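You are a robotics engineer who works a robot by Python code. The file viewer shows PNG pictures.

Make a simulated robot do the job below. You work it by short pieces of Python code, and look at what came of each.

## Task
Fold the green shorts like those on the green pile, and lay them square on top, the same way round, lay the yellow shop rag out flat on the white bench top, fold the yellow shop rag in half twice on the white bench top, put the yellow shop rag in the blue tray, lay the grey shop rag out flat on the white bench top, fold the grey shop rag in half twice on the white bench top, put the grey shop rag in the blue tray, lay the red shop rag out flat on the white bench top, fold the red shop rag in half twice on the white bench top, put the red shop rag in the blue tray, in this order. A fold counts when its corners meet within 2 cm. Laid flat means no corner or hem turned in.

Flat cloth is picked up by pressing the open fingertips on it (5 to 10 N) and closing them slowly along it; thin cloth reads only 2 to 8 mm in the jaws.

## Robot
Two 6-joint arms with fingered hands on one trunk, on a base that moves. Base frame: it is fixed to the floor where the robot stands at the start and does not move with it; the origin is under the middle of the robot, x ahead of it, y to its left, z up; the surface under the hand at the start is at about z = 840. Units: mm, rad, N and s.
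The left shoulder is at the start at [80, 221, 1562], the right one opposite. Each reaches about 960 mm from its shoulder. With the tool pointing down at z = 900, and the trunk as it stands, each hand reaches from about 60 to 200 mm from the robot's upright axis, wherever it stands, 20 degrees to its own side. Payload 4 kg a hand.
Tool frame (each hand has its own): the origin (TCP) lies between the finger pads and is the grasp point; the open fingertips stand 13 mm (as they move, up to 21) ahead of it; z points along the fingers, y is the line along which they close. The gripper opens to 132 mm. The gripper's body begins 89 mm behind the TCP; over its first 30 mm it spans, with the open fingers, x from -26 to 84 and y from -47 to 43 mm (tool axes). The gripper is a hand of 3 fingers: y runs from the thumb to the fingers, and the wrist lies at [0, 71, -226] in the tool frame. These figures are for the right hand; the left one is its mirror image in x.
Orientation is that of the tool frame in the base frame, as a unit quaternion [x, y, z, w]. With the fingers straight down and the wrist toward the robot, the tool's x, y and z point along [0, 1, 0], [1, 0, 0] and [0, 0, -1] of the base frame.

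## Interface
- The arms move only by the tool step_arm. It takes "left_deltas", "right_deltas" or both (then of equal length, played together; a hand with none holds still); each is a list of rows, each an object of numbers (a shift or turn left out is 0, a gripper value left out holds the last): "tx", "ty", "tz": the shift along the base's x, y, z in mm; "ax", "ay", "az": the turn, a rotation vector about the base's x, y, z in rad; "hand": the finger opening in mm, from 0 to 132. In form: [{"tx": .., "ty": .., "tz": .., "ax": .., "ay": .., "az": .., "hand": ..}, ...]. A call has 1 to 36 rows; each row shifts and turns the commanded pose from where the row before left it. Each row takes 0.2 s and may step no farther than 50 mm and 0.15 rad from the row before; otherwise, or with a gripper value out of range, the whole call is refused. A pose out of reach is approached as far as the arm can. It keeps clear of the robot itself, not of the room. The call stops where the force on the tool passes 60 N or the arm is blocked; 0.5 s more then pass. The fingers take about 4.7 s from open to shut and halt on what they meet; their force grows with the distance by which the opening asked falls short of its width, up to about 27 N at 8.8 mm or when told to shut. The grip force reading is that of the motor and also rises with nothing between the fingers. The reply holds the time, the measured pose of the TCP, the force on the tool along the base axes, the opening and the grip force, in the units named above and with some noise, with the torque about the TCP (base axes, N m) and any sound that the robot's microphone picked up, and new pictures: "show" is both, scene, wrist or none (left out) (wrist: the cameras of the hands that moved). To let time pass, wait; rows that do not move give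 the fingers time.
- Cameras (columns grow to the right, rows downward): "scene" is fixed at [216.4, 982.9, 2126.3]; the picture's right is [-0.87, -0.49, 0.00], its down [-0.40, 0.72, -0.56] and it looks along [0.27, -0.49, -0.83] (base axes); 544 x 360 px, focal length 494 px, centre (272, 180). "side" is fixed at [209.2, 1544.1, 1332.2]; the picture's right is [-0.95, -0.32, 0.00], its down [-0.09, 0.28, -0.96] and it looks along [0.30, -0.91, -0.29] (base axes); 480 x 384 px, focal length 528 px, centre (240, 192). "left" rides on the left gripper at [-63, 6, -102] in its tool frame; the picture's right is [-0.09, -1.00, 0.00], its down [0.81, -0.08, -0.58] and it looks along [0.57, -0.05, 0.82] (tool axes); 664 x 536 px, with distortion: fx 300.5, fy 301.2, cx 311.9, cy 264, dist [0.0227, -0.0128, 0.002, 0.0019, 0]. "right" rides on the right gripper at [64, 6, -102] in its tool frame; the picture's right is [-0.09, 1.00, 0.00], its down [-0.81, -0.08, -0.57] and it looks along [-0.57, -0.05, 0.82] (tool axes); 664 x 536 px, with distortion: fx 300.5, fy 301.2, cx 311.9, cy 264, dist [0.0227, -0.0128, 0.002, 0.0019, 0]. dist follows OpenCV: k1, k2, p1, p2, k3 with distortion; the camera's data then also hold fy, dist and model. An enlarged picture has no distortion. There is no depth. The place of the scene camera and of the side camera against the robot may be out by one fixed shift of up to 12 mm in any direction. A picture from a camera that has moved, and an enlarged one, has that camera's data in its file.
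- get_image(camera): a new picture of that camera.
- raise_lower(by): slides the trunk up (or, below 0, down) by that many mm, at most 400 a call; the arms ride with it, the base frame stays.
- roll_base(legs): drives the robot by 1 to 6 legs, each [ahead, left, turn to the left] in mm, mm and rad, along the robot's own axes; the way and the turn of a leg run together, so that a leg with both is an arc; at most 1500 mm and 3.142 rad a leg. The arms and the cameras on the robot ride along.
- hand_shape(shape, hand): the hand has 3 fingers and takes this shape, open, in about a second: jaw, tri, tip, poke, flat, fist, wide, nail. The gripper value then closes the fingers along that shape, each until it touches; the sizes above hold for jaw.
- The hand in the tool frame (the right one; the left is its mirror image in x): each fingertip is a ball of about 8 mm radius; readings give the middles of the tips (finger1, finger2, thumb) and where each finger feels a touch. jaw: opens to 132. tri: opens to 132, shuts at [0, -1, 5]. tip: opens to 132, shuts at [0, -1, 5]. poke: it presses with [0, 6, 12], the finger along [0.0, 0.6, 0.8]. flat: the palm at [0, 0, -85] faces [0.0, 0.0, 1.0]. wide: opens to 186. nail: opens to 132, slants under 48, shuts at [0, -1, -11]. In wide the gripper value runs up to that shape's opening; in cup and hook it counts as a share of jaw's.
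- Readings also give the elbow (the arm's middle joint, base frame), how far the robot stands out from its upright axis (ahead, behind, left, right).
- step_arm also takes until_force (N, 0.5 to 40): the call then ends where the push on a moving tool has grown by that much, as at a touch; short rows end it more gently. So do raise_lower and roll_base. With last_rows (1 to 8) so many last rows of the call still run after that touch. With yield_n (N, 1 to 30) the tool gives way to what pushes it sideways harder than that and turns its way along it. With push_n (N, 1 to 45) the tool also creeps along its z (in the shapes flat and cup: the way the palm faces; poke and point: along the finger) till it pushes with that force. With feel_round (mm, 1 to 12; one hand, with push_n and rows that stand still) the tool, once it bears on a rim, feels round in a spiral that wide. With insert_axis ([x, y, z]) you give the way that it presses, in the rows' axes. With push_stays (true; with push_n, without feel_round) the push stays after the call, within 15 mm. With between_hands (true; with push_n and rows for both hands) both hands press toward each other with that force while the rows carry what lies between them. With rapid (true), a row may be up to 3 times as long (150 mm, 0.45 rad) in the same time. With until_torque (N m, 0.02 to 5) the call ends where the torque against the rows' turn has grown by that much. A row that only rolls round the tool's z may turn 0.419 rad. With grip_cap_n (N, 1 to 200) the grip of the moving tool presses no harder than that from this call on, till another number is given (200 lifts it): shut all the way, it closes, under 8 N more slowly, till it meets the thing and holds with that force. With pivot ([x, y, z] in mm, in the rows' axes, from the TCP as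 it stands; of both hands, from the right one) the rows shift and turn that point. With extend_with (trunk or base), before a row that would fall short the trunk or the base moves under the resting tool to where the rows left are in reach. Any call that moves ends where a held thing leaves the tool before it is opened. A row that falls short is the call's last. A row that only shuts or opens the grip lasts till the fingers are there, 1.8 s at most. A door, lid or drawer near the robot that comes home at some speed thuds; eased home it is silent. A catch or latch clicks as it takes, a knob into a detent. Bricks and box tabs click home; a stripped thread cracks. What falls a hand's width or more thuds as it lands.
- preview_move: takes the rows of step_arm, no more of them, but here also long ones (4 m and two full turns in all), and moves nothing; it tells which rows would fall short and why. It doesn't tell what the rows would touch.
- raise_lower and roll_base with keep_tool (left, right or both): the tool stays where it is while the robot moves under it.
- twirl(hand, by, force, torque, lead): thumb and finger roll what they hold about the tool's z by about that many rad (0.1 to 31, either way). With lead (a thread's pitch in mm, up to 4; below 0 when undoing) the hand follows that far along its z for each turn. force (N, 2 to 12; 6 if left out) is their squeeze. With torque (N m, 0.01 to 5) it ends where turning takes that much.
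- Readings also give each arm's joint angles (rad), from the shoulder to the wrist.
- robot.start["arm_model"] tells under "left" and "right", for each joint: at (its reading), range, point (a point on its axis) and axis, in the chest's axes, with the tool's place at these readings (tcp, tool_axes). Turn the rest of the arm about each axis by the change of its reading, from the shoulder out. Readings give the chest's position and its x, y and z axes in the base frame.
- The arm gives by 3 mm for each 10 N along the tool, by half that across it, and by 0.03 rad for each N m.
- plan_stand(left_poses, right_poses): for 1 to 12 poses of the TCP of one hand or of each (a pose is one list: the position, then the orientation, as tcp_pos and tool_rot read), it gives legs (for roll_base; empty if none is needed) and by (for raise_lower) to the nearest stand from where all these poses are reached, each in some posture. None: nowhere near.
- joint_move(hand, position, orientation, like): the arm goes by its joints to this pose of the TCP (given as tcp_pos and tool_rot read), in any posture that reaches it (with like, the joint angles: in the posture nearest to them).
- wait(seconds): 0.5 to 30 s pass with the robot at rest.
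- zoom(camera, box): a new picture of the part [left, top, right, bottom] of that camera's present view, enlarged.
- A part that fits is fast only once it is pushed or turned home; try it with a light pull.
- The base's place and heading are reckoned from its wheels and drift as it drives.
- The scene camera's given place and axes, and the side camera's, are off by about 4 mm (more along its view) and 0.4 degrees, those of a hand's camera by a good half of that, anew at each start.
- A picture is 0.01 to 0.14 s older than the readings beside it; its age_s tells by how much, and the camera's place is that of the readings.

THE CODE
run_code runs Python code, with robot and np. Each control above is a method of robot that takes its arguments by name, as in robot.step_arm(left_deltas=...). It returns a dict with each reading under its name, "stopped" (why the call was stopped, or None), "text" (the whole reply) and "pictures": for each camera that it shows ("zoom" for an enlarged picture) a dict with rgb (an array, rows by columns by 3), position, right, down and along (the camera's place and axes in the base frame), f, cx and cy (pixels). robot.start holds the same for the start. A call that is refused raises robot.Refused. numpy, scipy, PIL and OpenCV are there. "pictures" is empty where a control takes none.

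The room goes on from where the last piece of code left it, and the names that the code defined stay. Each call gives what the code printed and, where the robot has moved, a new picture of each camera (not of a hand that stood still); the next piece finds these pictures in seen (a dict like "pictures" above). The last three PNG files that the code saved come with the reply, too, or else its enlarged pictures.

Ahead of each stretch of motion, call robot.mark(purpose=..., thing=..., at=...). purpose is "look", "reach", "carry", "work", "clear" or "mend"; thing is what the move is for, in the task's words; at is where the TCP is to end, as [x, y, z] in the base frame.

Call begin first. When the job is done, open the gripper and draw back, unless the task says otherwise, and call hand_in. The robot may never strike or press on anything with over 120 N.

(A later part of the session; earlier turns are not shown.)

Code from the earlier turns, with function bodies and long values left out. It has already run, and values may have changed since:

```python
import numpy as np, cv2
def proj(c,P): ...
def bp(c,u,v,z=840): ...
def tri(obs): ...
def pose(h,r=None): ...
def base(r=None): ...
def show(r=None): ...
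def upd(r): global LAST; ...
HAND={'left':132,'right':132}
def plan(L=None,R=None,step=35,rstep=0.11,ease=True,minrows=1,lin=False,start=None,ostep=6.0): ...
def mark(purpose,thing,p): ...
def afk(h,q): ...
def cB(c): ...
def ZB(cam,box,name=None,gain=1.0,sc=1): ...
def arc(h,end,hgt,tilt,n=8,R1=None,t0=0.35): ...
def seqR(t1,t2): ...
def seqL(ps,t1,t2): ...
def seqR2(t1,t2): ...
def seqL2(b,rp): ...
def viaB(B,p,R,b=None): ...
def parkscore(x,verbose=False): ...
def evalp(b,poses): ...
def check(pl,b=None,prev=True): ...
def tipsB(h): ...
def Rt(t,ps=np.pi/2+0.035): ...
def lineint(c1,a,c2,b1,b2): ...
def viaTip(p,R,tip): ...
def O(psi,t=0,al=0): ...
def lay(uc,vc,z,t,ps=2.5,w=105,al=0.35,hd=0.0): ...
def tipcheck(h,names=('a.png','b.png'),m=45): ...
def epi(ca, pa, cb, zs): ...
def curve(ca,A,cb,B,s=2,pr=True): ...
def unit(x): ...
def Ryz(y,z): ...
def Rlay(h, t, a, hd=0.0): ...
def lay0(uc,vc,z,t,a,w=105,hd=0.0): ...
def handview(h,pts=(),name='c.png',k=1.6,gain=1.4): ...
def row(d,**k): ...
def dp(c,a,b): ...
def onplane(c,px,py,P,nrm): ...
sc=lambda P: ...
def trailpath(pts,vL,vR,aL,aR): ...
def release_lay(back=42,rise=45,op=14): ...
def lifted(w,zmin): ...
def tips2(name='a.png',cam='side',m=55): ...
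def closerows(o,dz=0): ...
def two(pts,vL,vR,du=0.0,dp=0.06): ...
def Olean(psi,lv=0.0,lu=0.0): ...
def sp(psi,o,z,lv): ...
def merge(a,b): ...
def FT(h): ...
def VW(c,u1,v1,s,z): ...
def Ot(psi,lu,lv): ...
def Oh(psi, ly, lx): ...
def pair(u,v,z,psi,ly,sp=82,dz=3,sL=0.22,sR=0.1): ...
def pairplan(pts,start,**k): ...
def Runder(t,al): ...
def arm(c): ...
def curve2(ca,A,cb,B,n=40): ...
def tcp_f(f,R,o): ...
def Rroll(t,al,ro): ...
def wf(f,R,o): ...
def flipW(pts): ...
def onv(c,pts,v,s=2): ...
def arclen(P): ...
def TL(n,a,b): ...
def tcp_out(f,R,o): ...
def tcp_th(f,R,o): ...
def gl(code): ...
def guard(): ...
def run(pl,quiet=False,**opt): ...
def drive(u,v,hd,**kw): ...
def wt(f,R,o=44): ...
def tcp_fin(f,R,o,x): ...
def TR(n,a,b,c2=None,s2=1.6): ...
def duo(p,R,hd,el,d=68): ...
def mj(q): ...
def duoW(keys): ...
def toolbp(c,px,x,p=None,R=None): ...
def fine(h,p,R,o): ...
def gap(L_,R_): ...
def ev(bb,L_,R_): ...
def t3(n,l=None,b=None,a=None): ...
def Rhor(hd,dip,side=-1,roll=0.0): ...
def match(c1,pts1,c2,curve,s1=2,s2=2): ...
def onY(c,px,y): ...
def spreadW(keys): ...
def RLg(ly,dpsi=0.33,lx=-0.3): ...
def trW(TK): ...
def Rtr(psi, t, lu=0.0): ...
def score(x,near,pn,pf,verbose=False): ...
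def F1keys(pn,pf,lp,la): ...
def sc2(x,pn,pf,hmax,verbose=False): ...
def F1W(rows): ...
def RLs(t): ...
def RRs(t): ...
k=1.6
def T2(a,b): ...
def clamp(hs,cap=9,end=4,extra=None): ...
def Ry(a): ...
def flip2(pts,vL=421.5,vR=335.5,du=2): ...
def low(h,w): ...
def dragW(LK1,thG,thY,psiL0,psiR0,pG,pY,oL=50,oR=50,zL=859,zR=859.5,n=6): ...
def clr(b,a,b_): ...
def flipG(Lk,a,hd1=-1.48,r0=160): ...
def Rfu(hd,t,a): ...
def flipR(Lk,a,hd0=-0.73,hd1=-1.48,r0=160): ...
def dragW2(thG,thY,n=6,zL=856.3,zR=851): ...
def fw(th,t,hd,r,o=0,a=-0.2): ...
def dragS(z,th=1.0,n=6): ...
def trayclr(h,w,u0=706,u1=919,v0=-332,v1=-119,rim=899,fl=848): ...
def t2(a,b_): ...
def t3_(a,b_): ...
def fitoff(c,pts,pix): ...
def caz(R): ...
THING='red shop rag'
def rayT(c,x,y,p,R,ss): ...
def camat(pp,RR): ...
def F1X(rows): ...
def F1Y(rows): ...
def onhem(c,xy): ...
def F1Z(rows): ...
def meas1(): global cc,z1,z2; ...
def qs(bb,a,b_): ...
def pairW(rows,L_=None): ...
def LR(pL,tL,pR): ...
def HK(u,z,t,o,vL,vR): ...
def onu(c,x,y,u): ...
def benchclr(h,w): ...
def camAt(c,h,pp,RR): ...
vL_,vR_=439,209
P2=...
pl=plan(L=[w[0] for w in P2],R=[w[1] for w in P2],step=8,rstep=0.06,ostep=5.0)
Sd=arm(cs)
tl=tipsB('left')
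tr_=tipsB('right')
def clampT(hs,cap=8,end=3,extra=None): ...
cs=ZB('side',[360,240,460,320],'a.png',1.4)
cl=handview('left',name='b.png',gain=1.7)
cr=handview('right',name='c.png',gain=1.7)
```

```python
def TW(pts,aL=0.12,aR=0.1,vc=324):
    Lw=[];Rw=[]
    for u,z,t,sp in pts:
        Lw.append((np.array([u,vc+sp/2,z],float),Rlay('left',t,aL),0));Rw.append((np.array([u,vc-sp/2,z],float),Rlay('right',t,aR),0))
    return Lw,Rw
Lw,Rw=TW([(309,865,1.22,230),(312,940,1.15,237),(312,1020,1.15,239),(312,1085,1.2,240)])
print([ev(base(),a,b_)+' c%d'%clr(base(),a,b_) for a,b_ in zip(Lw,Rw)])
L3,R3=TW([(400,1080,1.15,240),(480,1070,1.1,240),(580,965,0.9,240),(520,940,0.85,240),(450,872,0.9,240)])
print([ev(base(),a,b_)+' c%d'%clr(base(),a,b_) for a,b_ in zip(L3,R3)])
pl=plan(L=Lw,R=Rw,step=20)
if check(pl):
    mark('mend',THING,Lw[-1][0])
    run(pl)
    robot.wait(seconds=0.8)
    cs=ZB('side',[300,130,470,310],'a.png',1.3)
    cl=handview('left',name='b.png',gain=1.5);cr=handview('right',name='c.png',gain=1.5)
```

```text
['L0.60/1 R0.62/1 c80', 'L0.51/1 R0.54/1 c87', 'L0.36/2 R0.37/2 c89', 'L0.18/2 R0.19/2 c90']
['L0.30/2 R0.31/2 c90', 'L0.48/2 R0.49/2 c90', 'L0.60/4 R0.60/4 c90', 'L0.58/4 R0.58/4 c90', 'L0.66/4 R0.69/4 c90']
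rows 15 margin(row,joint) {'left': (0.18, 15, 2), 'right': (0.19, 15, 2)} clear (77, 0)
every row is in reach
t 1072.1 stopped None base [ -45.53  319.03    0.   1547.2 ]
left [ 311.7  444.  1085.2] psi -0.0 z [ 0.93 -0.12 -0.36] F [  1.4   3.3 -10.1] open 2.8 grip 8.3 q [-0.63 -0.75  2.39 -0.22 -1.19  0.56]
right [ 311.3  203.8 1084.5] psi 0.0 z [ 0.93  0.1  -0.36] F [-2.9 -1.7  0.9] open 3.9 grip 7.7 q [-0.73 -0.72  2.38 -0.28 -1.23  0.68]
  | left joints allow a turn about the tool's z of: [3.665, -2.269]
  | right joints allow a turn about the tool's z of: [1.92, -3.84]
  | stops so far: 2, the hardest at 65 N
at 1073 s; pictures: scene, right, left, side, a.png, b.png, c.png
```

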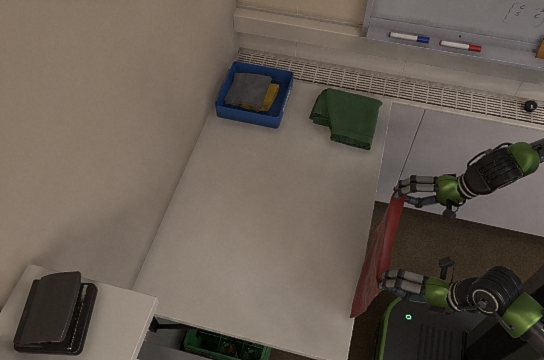

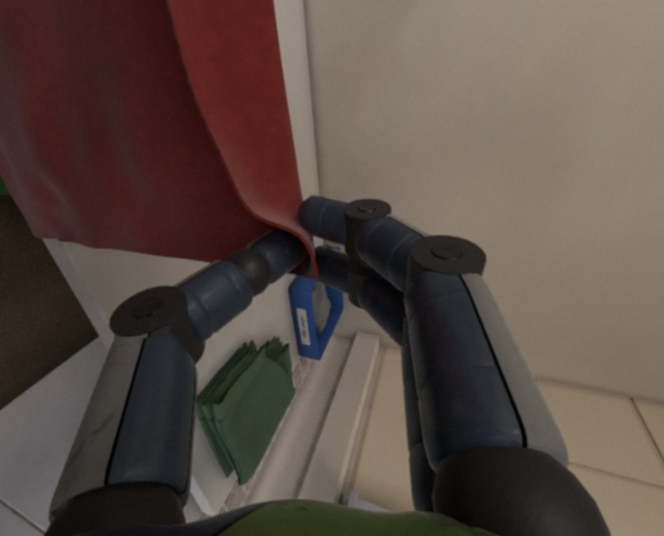

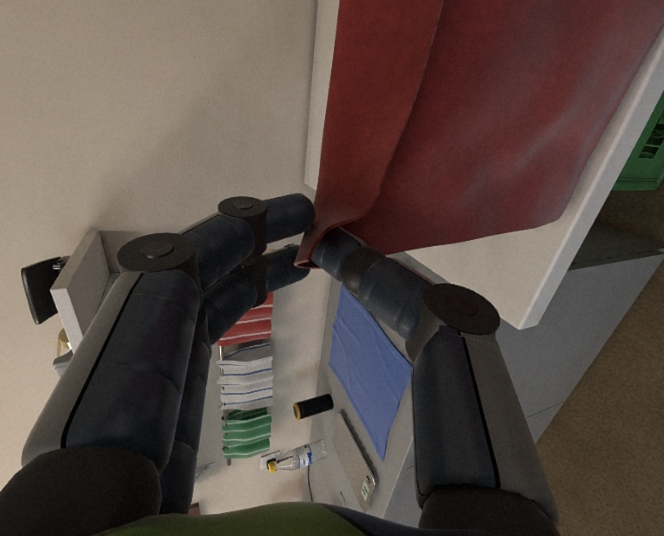

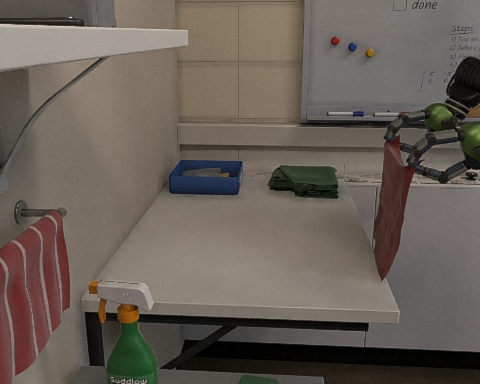

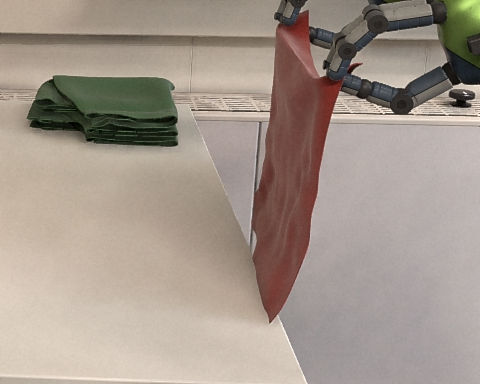

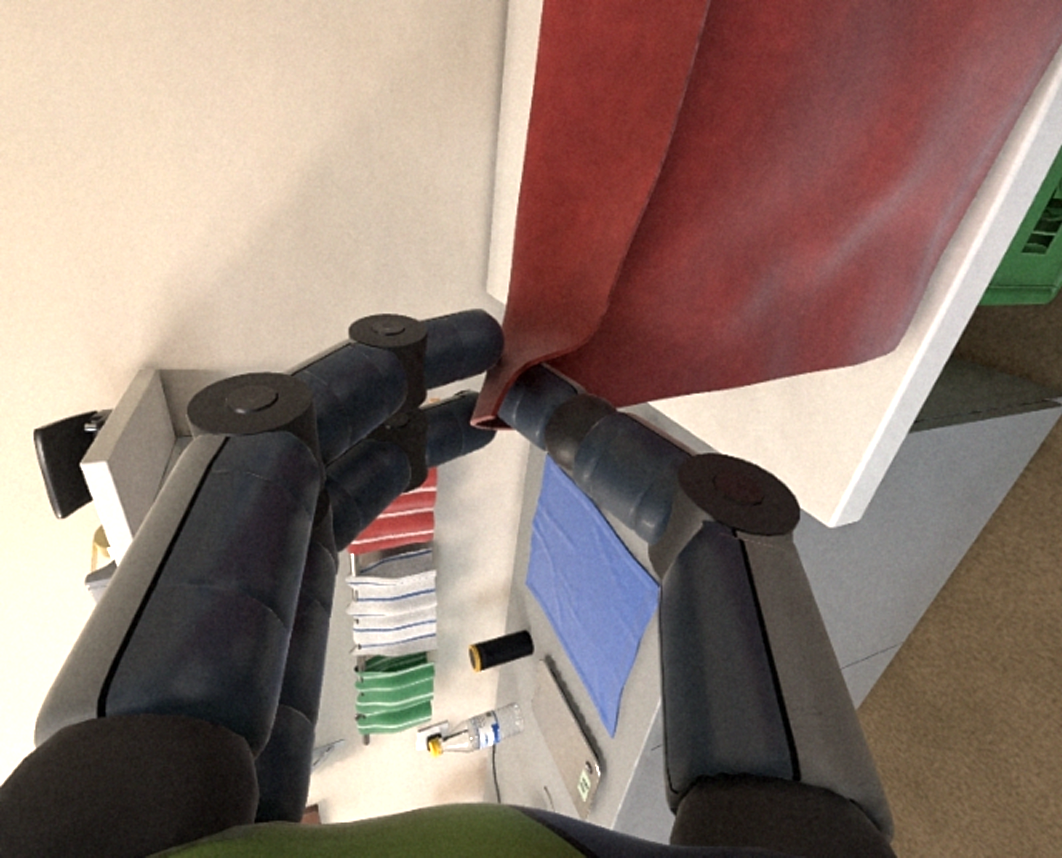

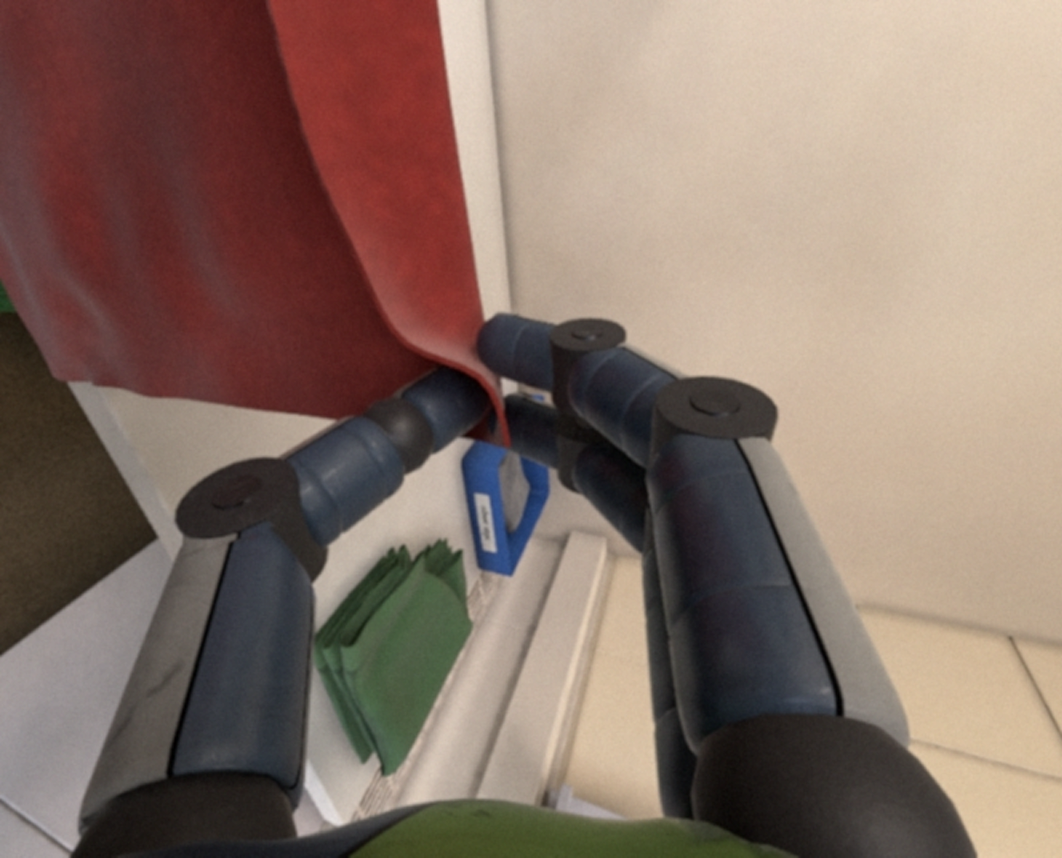

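```python
Lw,Rw=TW([(350,1087,1.2,246),(410,1084,1.15,248),(470,1068,1.1,248)])
pl=plan(L=Lw,R=Rw,step=20)
if check(pl):
    mark('work',THING,(580,448,965))
    run(pl)
    w=upd(robot.wait(seconds=0.5));show()
    cs=ZB('side',[260,130,430,300],'a.png',1.3)
    cl=handview('left',name='b.png',gain=1.5);cr=handview('right',name='c.png',gain=1.5)
```

```text
rows 11 margin(row,joint) {'left': (0.18, 0, 2), 'right': (0.19, 0, 2)} clear (91, 0)
every row is in reach
t 1076.6 stopped None base [ -43.67  319.07    0.   1547.2 ]
left [ 471.5  448.2 1067.7] psi 0.0 z [ 0.88 -0.12 -0.45] F [ 0.6  2.7 -9.2] open 2.8 grip 8.3 q [-0.23 -0.27  2.12  0.   -1.44  0.14]
right [ 470.3  200.3 1067.8] psi 0.01 z [ 0.88  0.1  -0.46] F [-2.8 -0.6  1.3] open 3.9 grip 7.9 q [-0.29 -0.26  2.11 -0.04 -1.45  0.21]
  | left joints allow a turn about the tool's z of: [3.142, -2.618]
  | right joints allow a turn about the tool's z of: [2.443, -3.316]
  | stops so far: 2, the hardest at 65 N
t 1077.1 stopped None base [ -43.67  319.07    0.   1547.2 ]
left [ 471.5  448.2 1067.7] psi 0.0 z [ 0.88 -0.12 -0.45] F [ 1.2  2.7 -9.5] open 2.8 grip 8.3 q [-0.23 -0.27  2.12  0.   -1.44  0.14]
right [ 470.3  200.2 1067.8] psi 0.01 z [ 0.88  0.1  -0.46] F [-2.6 -0.6  1.5] open 3.9 grip 8.2 q [-0.29 -0.26  2.11 -0.04 -1.45  0.21]
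  | stops so far: 2, the hardest at 65 N
at 1077 s; pictures: scene, right, left, side, a.png, b.png, c.png
```

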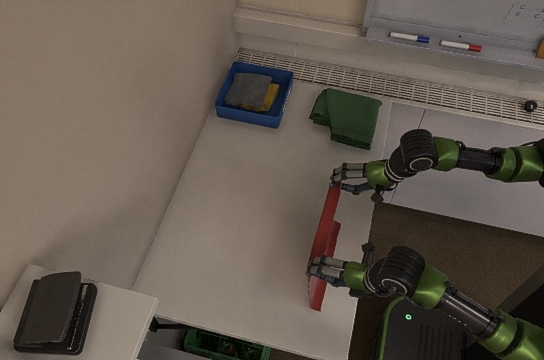

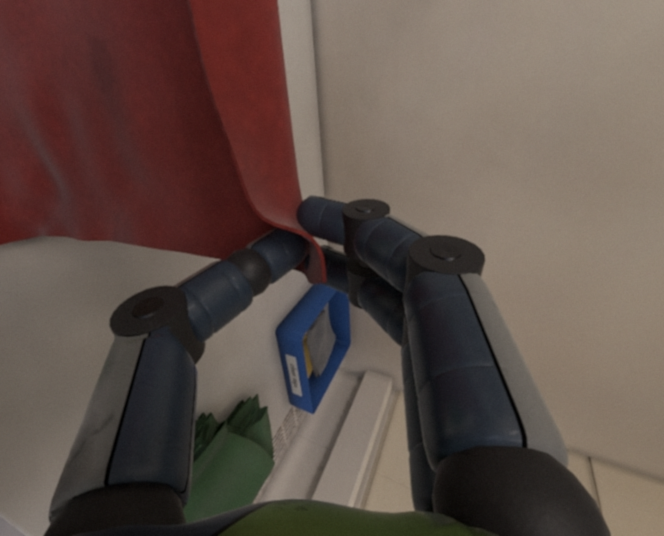

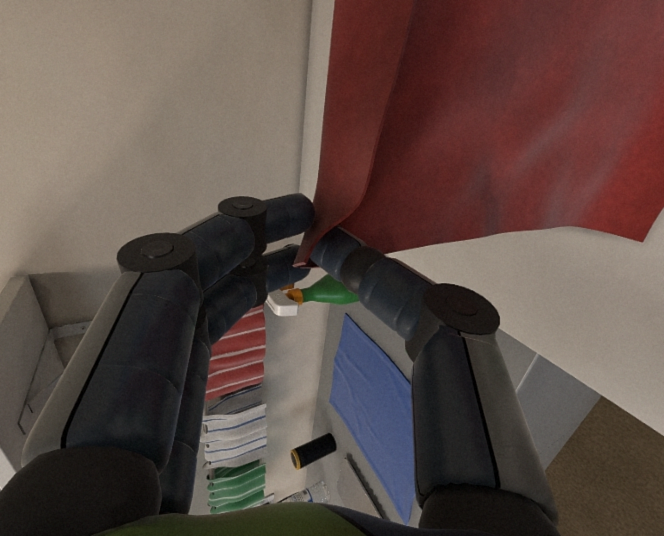

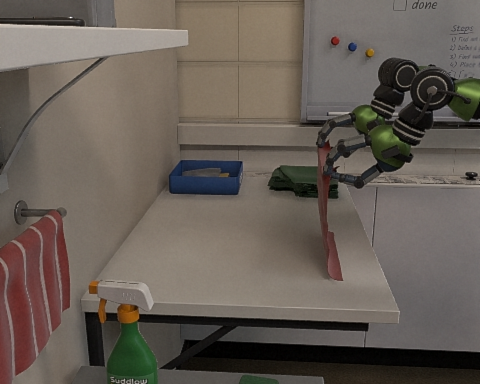

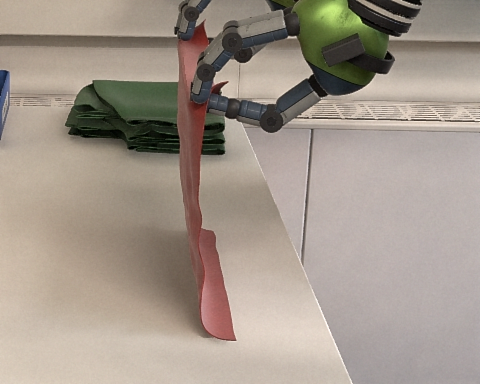

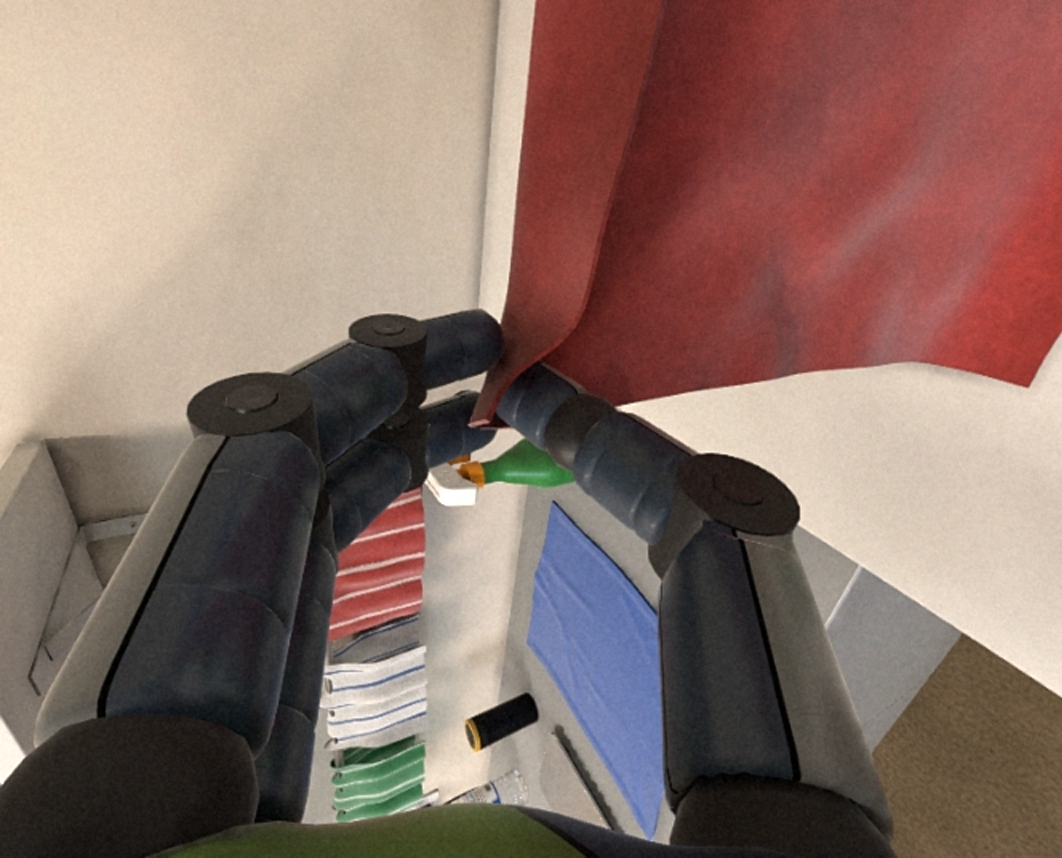

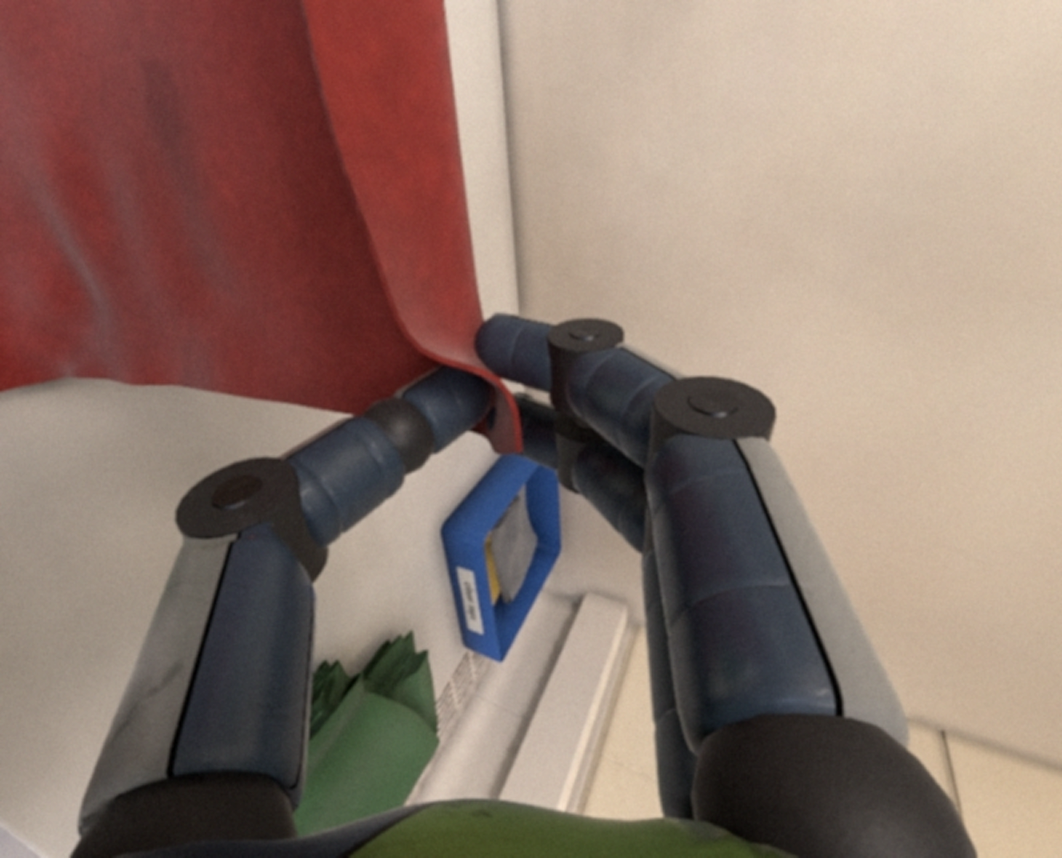

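```python
C=arm(cB(seen['scene']))
print(bp(cl,1030/k,387/k,842),bp(C,320,311,842),bp(C,341,223,842))
Lw,Rw=TW([(520,1020,1.05,247),(562,975,1.0,247),(556,962,1.0,247),(520,953,1.05,247),(492,935,1.1,247)])
pl=plan(L=Lw,R=Rw,step=16)
if check(pl):
    run(pl)
    cs=ZB('side',[260,190,390,294],'a.png',1.3)
    cl=handview('left',name='b.png',gain=1.5);cr=handview('right',name='c.png',gain=1.5)
```

```text
[434.8 457.3 842. ] [442.6 453.8 842. ] [435. 179. 842.]
rows 16 margin(row,joint) {'left': (0.46, 0, 2), 'right': (0.46, 0, 2)} clear (97, 5)
every row is in reach
t 1080.7 stopped None base [ -43.67  319.07    0.   1547.2 ]
left [491.5 447.  934.8] psi 0.0 z [ 0.88 -0.12 -0.45] F [ 2.2  2.9 -9.2] open 2.8 grip 7.5 q [-0.22 -0.21  1.68  0.   -1.06  0.13]
right [491.9 200.5 934.8] psi -0.01 z [ 0.89  0.1  -0.45] F [-2.5 -1.6  1.7] open 3.9 grip 7.8 q [-0.27 -0.2   1.67 -0.03 -1.06  0.2 ]
  | left joints allow a turn about the tool's z of: [3.142, -2.618]
  | right joints allow a turn about the tool's z of: [2.618, -3.142]
  | stops so far: 2, the hardest at 65 N
at 1081 s; pictures: scene, right, left, side, a.png, b.png, c.png
```

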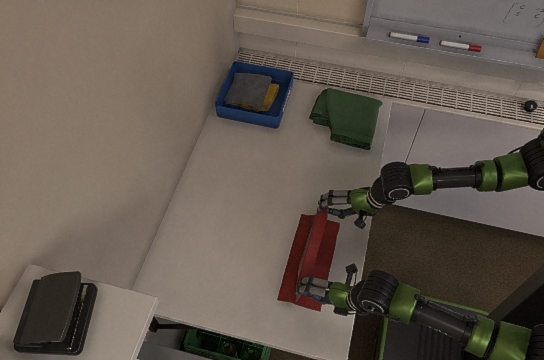

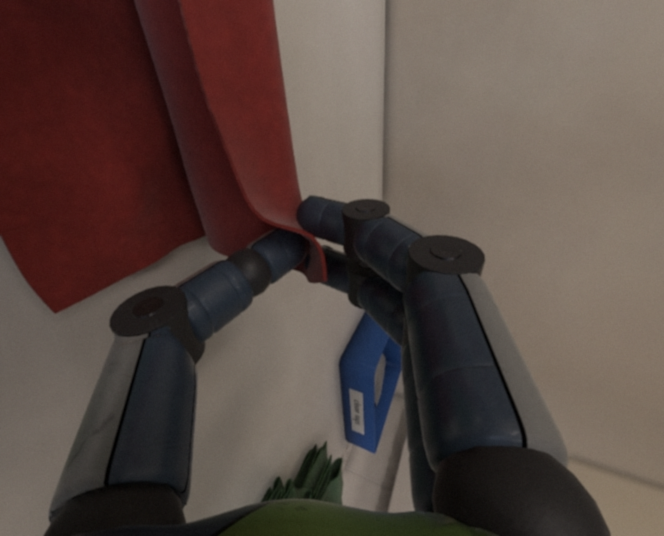

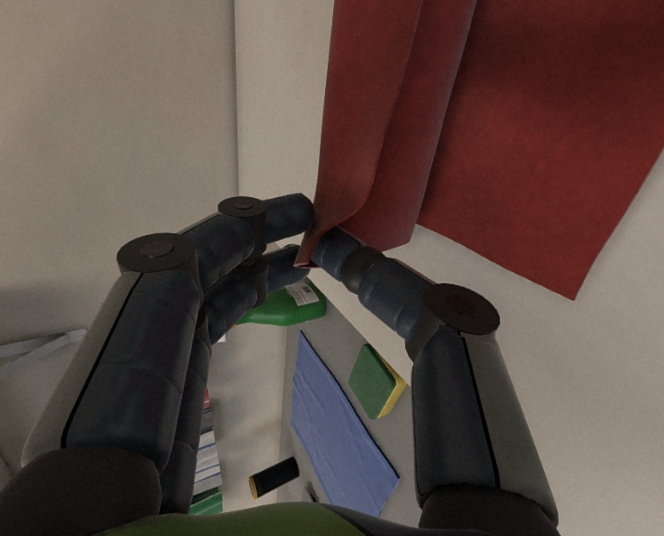

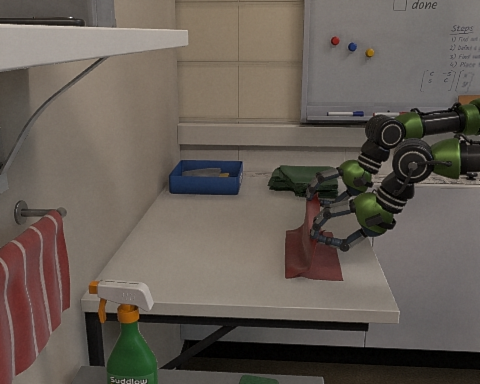

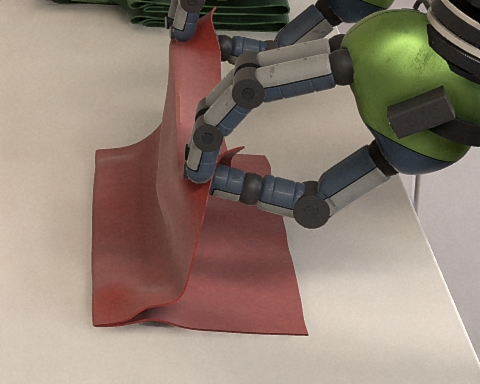

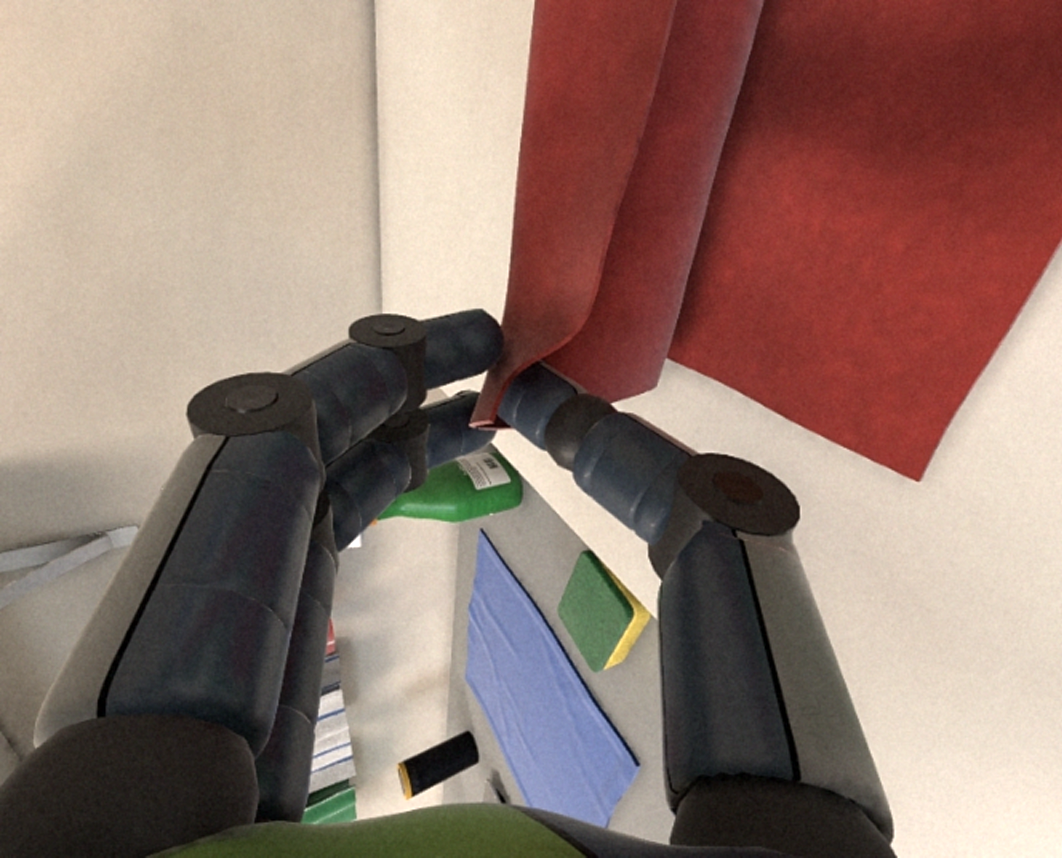

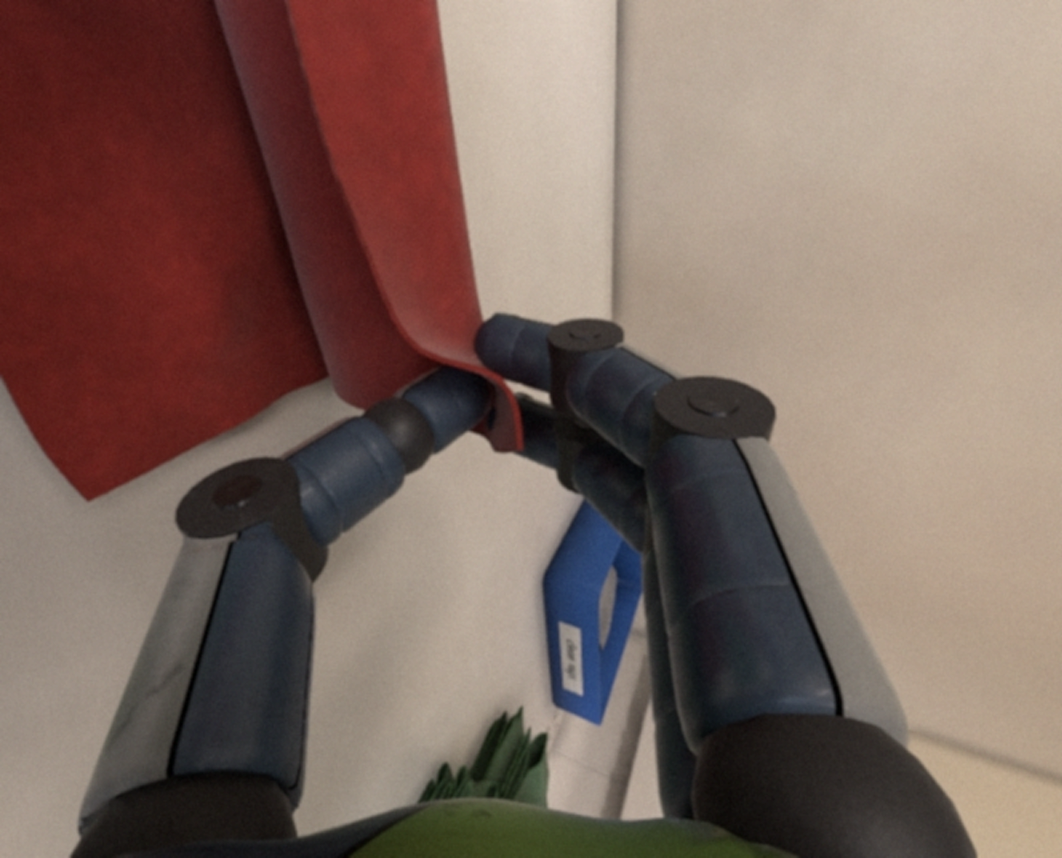

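```python
Sd=arm(cs);cc=ZB('scene',[260,200,380,320],'b.png',1.4);C=arm(cc)
bl=bp(Sd,307,335,842);fl_=bp(Sd,93,325,843);br=bp(Sd,266,156,842);fr_=bp(Sd,96,151,843)
print(bl,fl_,np.linalg.norm(bl-fl_),br,fr_,np.linalg.norm(br-fr_))
BL=bp(cl,920/k,481/k,842);BR=bp(cr,88/k,500/k,842);print(BL,BR)
z1=ZB('side',[278,250,348,290],'a.png',1.4)
```

```text
[441.2 452.2 842. ] [560.  450.9 843. ] 118.8113210094055 [437.6 178.  842. ] [554.8 180.3 843. ] 117.22683139964154
[434.8 457.7 842. ] [434.7 184.9 842. ]
at 1081 s; pictures: b.png, a.png
```

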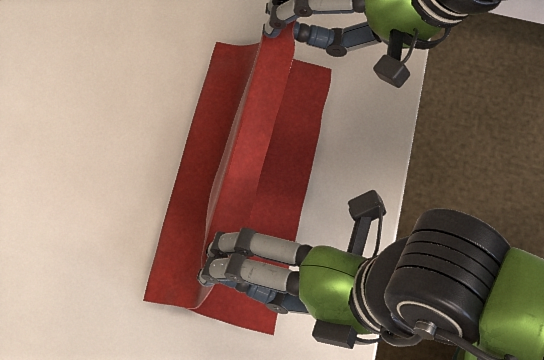

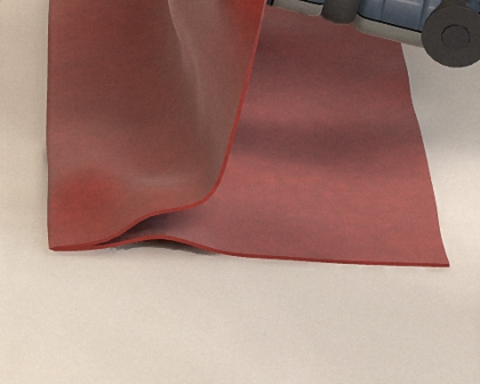

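```python
Lw,Rw=TW([(525,958,1.05,247),(562,968,1.0,247),(586,958,1.0,247),(590,948,1.0,247),(565,944,1.02,247),(530,938,1.06,247),(505,922,1.1,247)],vc=323)
pl=plan(L=Lw,R=Rw,step=14)
if check(pl):
    run(pl)
    cs=ZB('side',[260,190,390,294],'a.png',1.3)
    cc=ZB('scene',[260,200,380,320],'b.png',1.4)
    z1=ZB('side',[272,248,348,292],'c.png',1.4)
```

```text
rows 17 margin(row,joint) {'left': (0.64, 0, 2), 'right': (0.66, 0, 2)} clear (97, 0)
every row is in reach
t 1085.3 stopped None base [ -43.35  319.09    0.   1547.2 ]
left [505.1 446.9 921.6] psi -0.01 z [ 0.88 -0.11 -0.45] F [ 1.2  2.1 -9.8] open 2.8 grip 8.0 q [-0.22 -0.17  1.6  -0.   -1.03  0.12]
right [504.5 199.5 922.3] psi -0.0 z [ 0.89  0.1  -0.45] F [-2.7 -1.1  1.9] open 3.9 grip 8.7 q [-0.26 -0.16  1.6  -0.03 -1.03  0.18]
  | left joints allow a turn about the tool's z of: [2.967, -2.618]
  | right joints allow a turn about the tool's z of: [2.618, -3.142]
  | stops so far: 2, the hardest at 65 N
at 1086 s; pictures: scene, right, left, side, a.png, b.png, c.png
```

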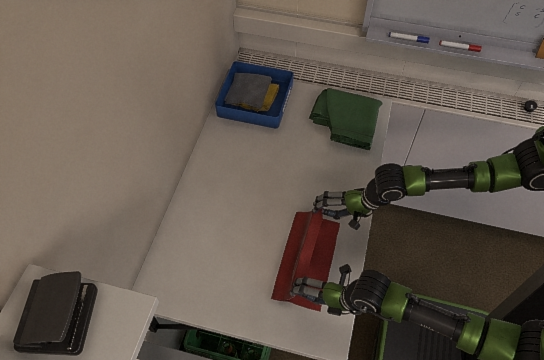

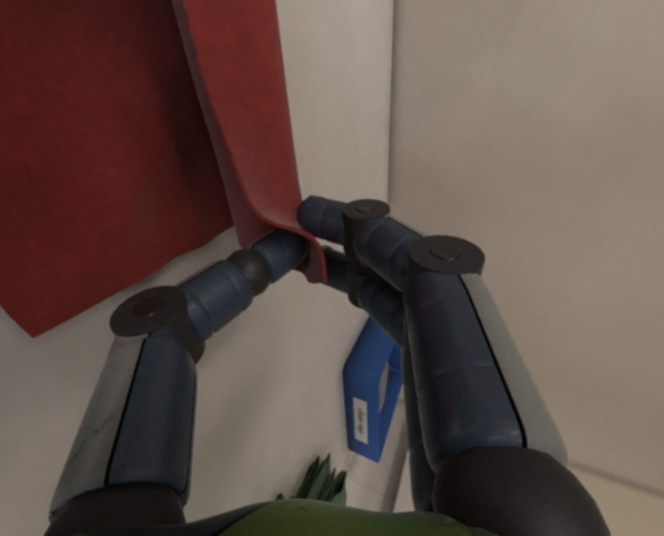

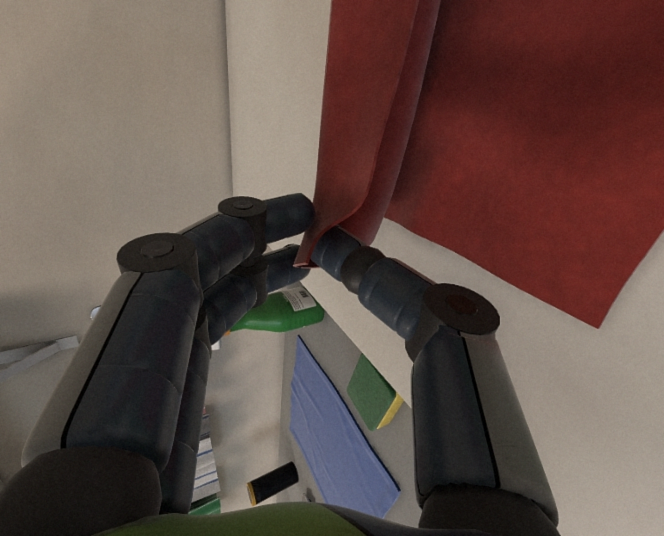

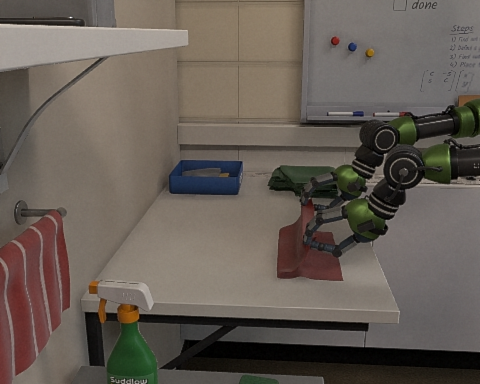

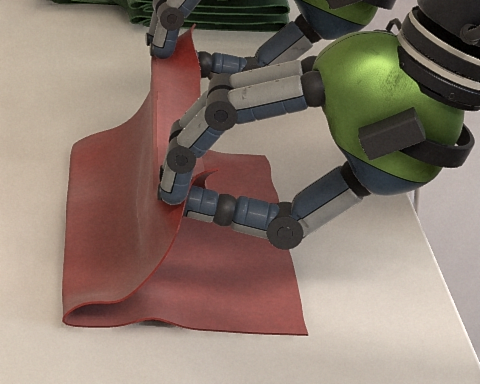

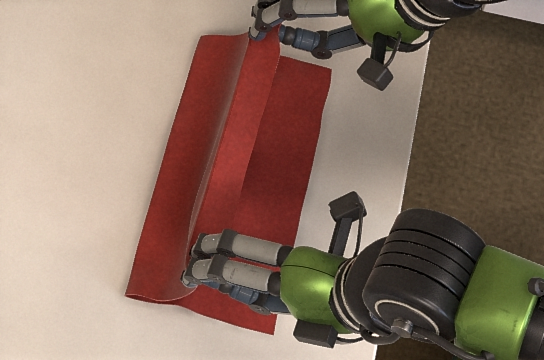

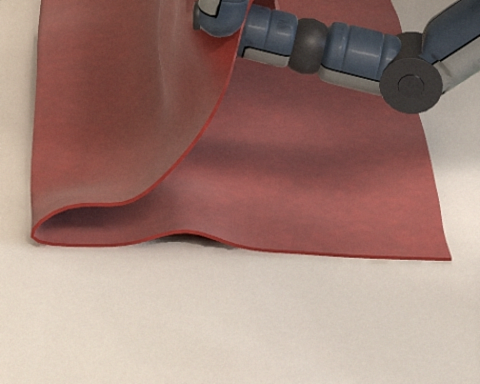

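```python
Sd=arm(cs);C=arm(cc)
bl=bp(Sd,307,335,842);fl_=bp(Sd,63,321,846);br=bp(Sd,266,156,842);fr_=bp(Sd,73,145,846)
print(np.linalg.norm(bl-fl_),np.linalg.norm(br-fr_), np.linalg.norm(bp(C,274,334,842)-bp(C,125,295,846)),np.linalg.norm(bp(C,331,69,842)-bp(C,201,36,846)))
Lw,Rw=TW([(484,906,1.08,246),(466,888,1.02,245),(458,875,0.97,244)],vc=322)
print(low('left',Lw[-1]))
pl=plan(L=Lw,R=Rw,step=10)
if check(pl):
    run(pl)
    z1=ZB('side',[272,235,362,295],'a.png',1.4)
    cl=handview('left',name='b.png',gain=1.5);cr=handview('right',name='c.png',gain=1.5)
```

```text
135.7633971289758 133.26019660798937 135.95977346259448 131.58457356392498
(848.9, 48)
rows 9 margin(row,joint) {'left': (0.63, 6, 1), 'right': (0.66, 7, 1)} clear (94, 9)
every row is in reach
t 1087.7 stopped None base [ -43.38  318.99    0.   1547.2 ]
left [458.4 444.3 875. ] psi 0.01 z [ 0.82 -0.12 -0.56] F [ 1.2  3.1 -9. ] open 2.8 grip 8.1 q [-0.24 -0.21  1.56  0.03 -1.06  0.14]
right [458.6 200.2 875.1] psi 0.0 z [ 0.82  0.1  -0.56] F [-3.1 -1.3  1.6] open 3.9 grip 8.3 q [-0.28 -0.2   1.55 -0.   -1.06  0.21]
  | left joints allow a turn about the tool's z of: [3.142, -2.618]
  | right joints allow a turn about the tool's z of: [2.618, -3.142]
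  | stops so far: 2, the hardest at 65 N
at 1089 s; pictures: scene, right, left, side, a.png, b.png, c.png
```

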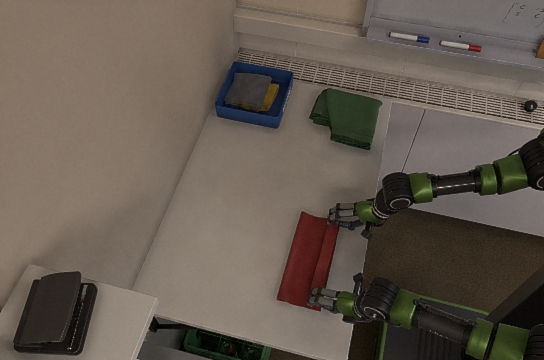

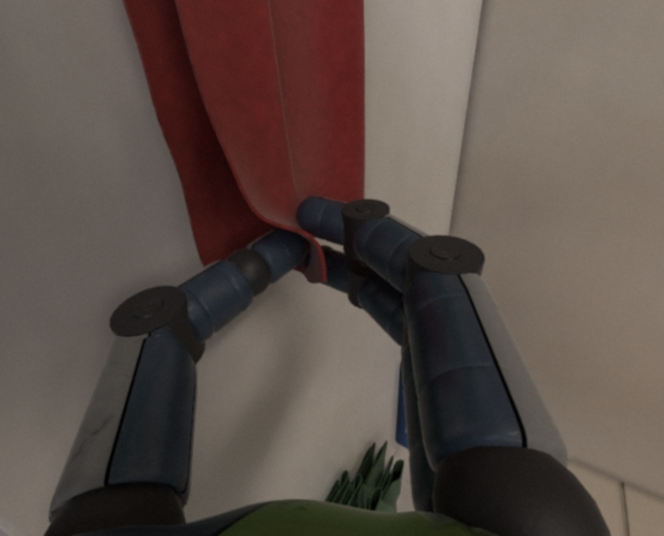

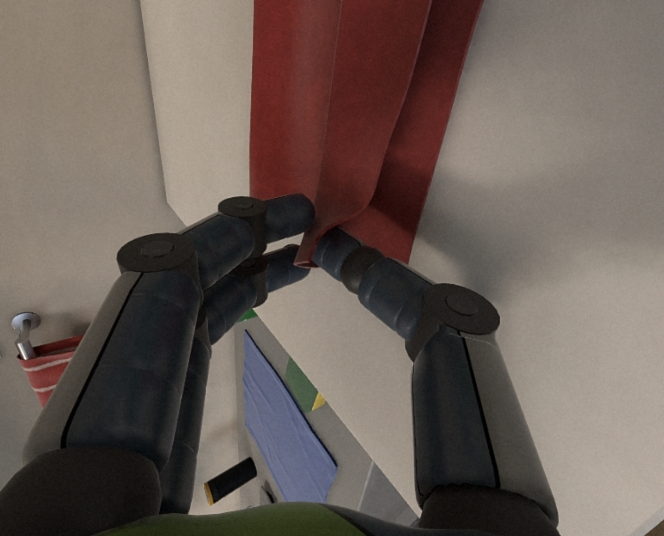

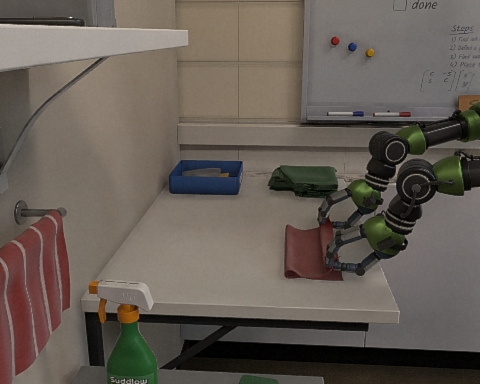

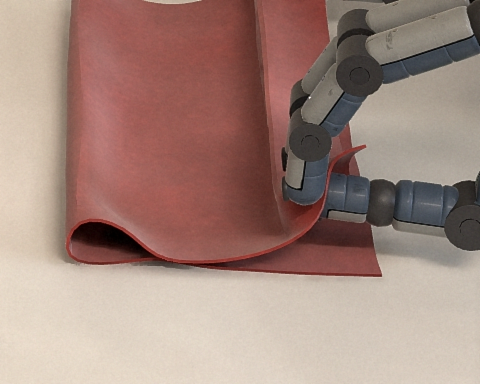

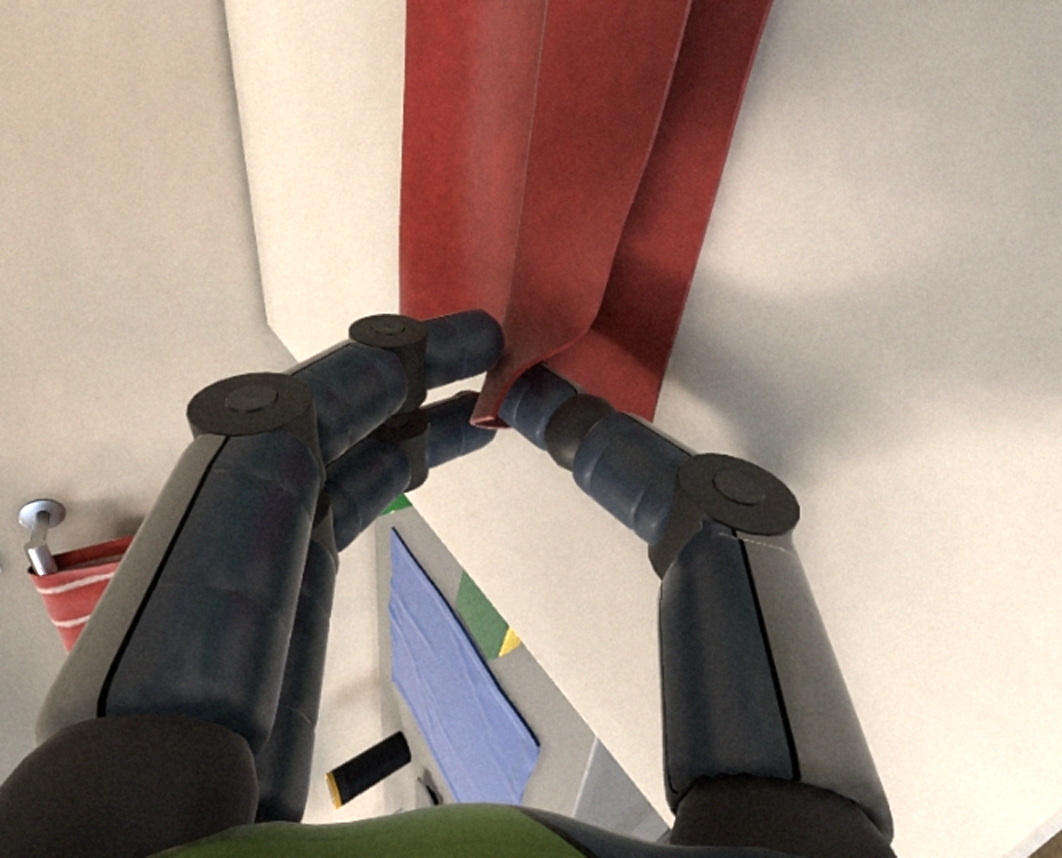

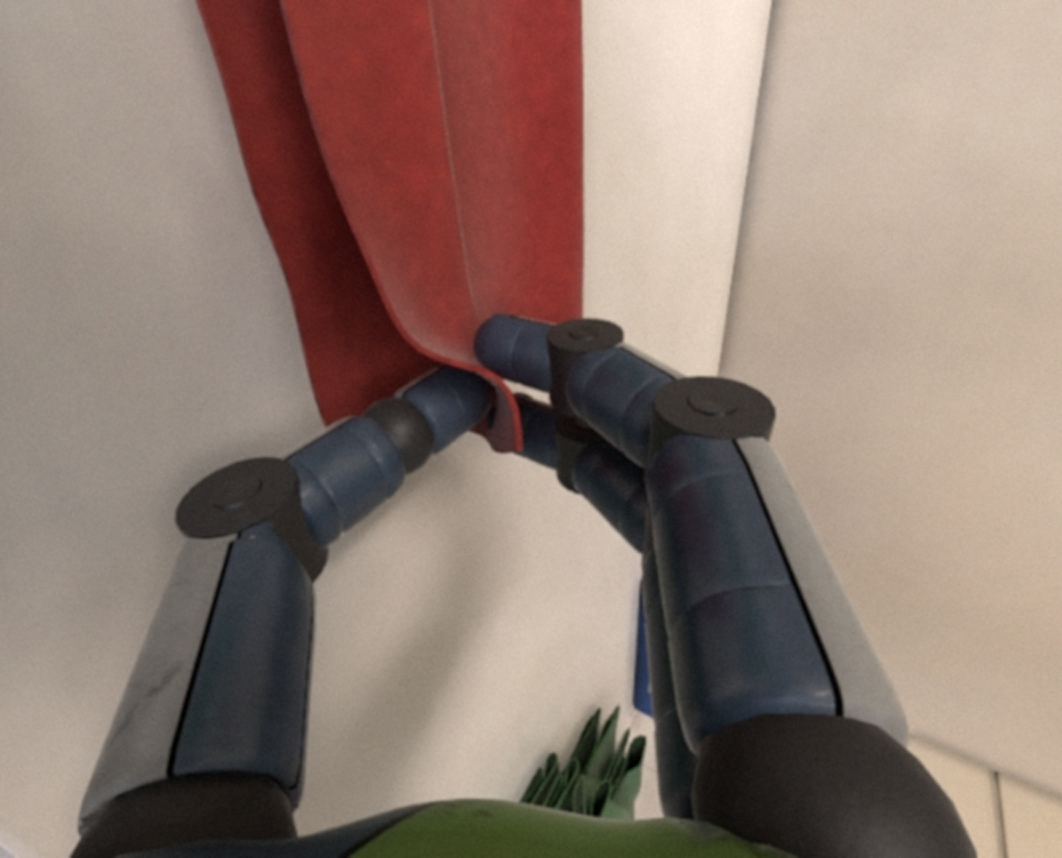

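```python
z1=ZB('side',[280,252,348,286],'a.png',1.5)
cc=ZB('scene',[290,200,360,247],'b.png',1.6)
c2=ZB('scene',[268,275,338,322],'c.png',1.6)
print(z1['rgb'].shape,tipsB('left'),tipsB('right'))
```

```text
(384, 480, 3) [[464.12757095 431.4125013  878.17201537]
 [466.3103538  455.97344419 876.69365705]
 [456.60294839 443.6252654  866.78261468]] [[463.4522203  213.29504817 877.49295768]
 [466.35156437 188.87222594 876.43015077]
 [455.47489702 200.01831577 867.34649574]]
at 1089 s; pictures: a.png, b.png, c.png
```

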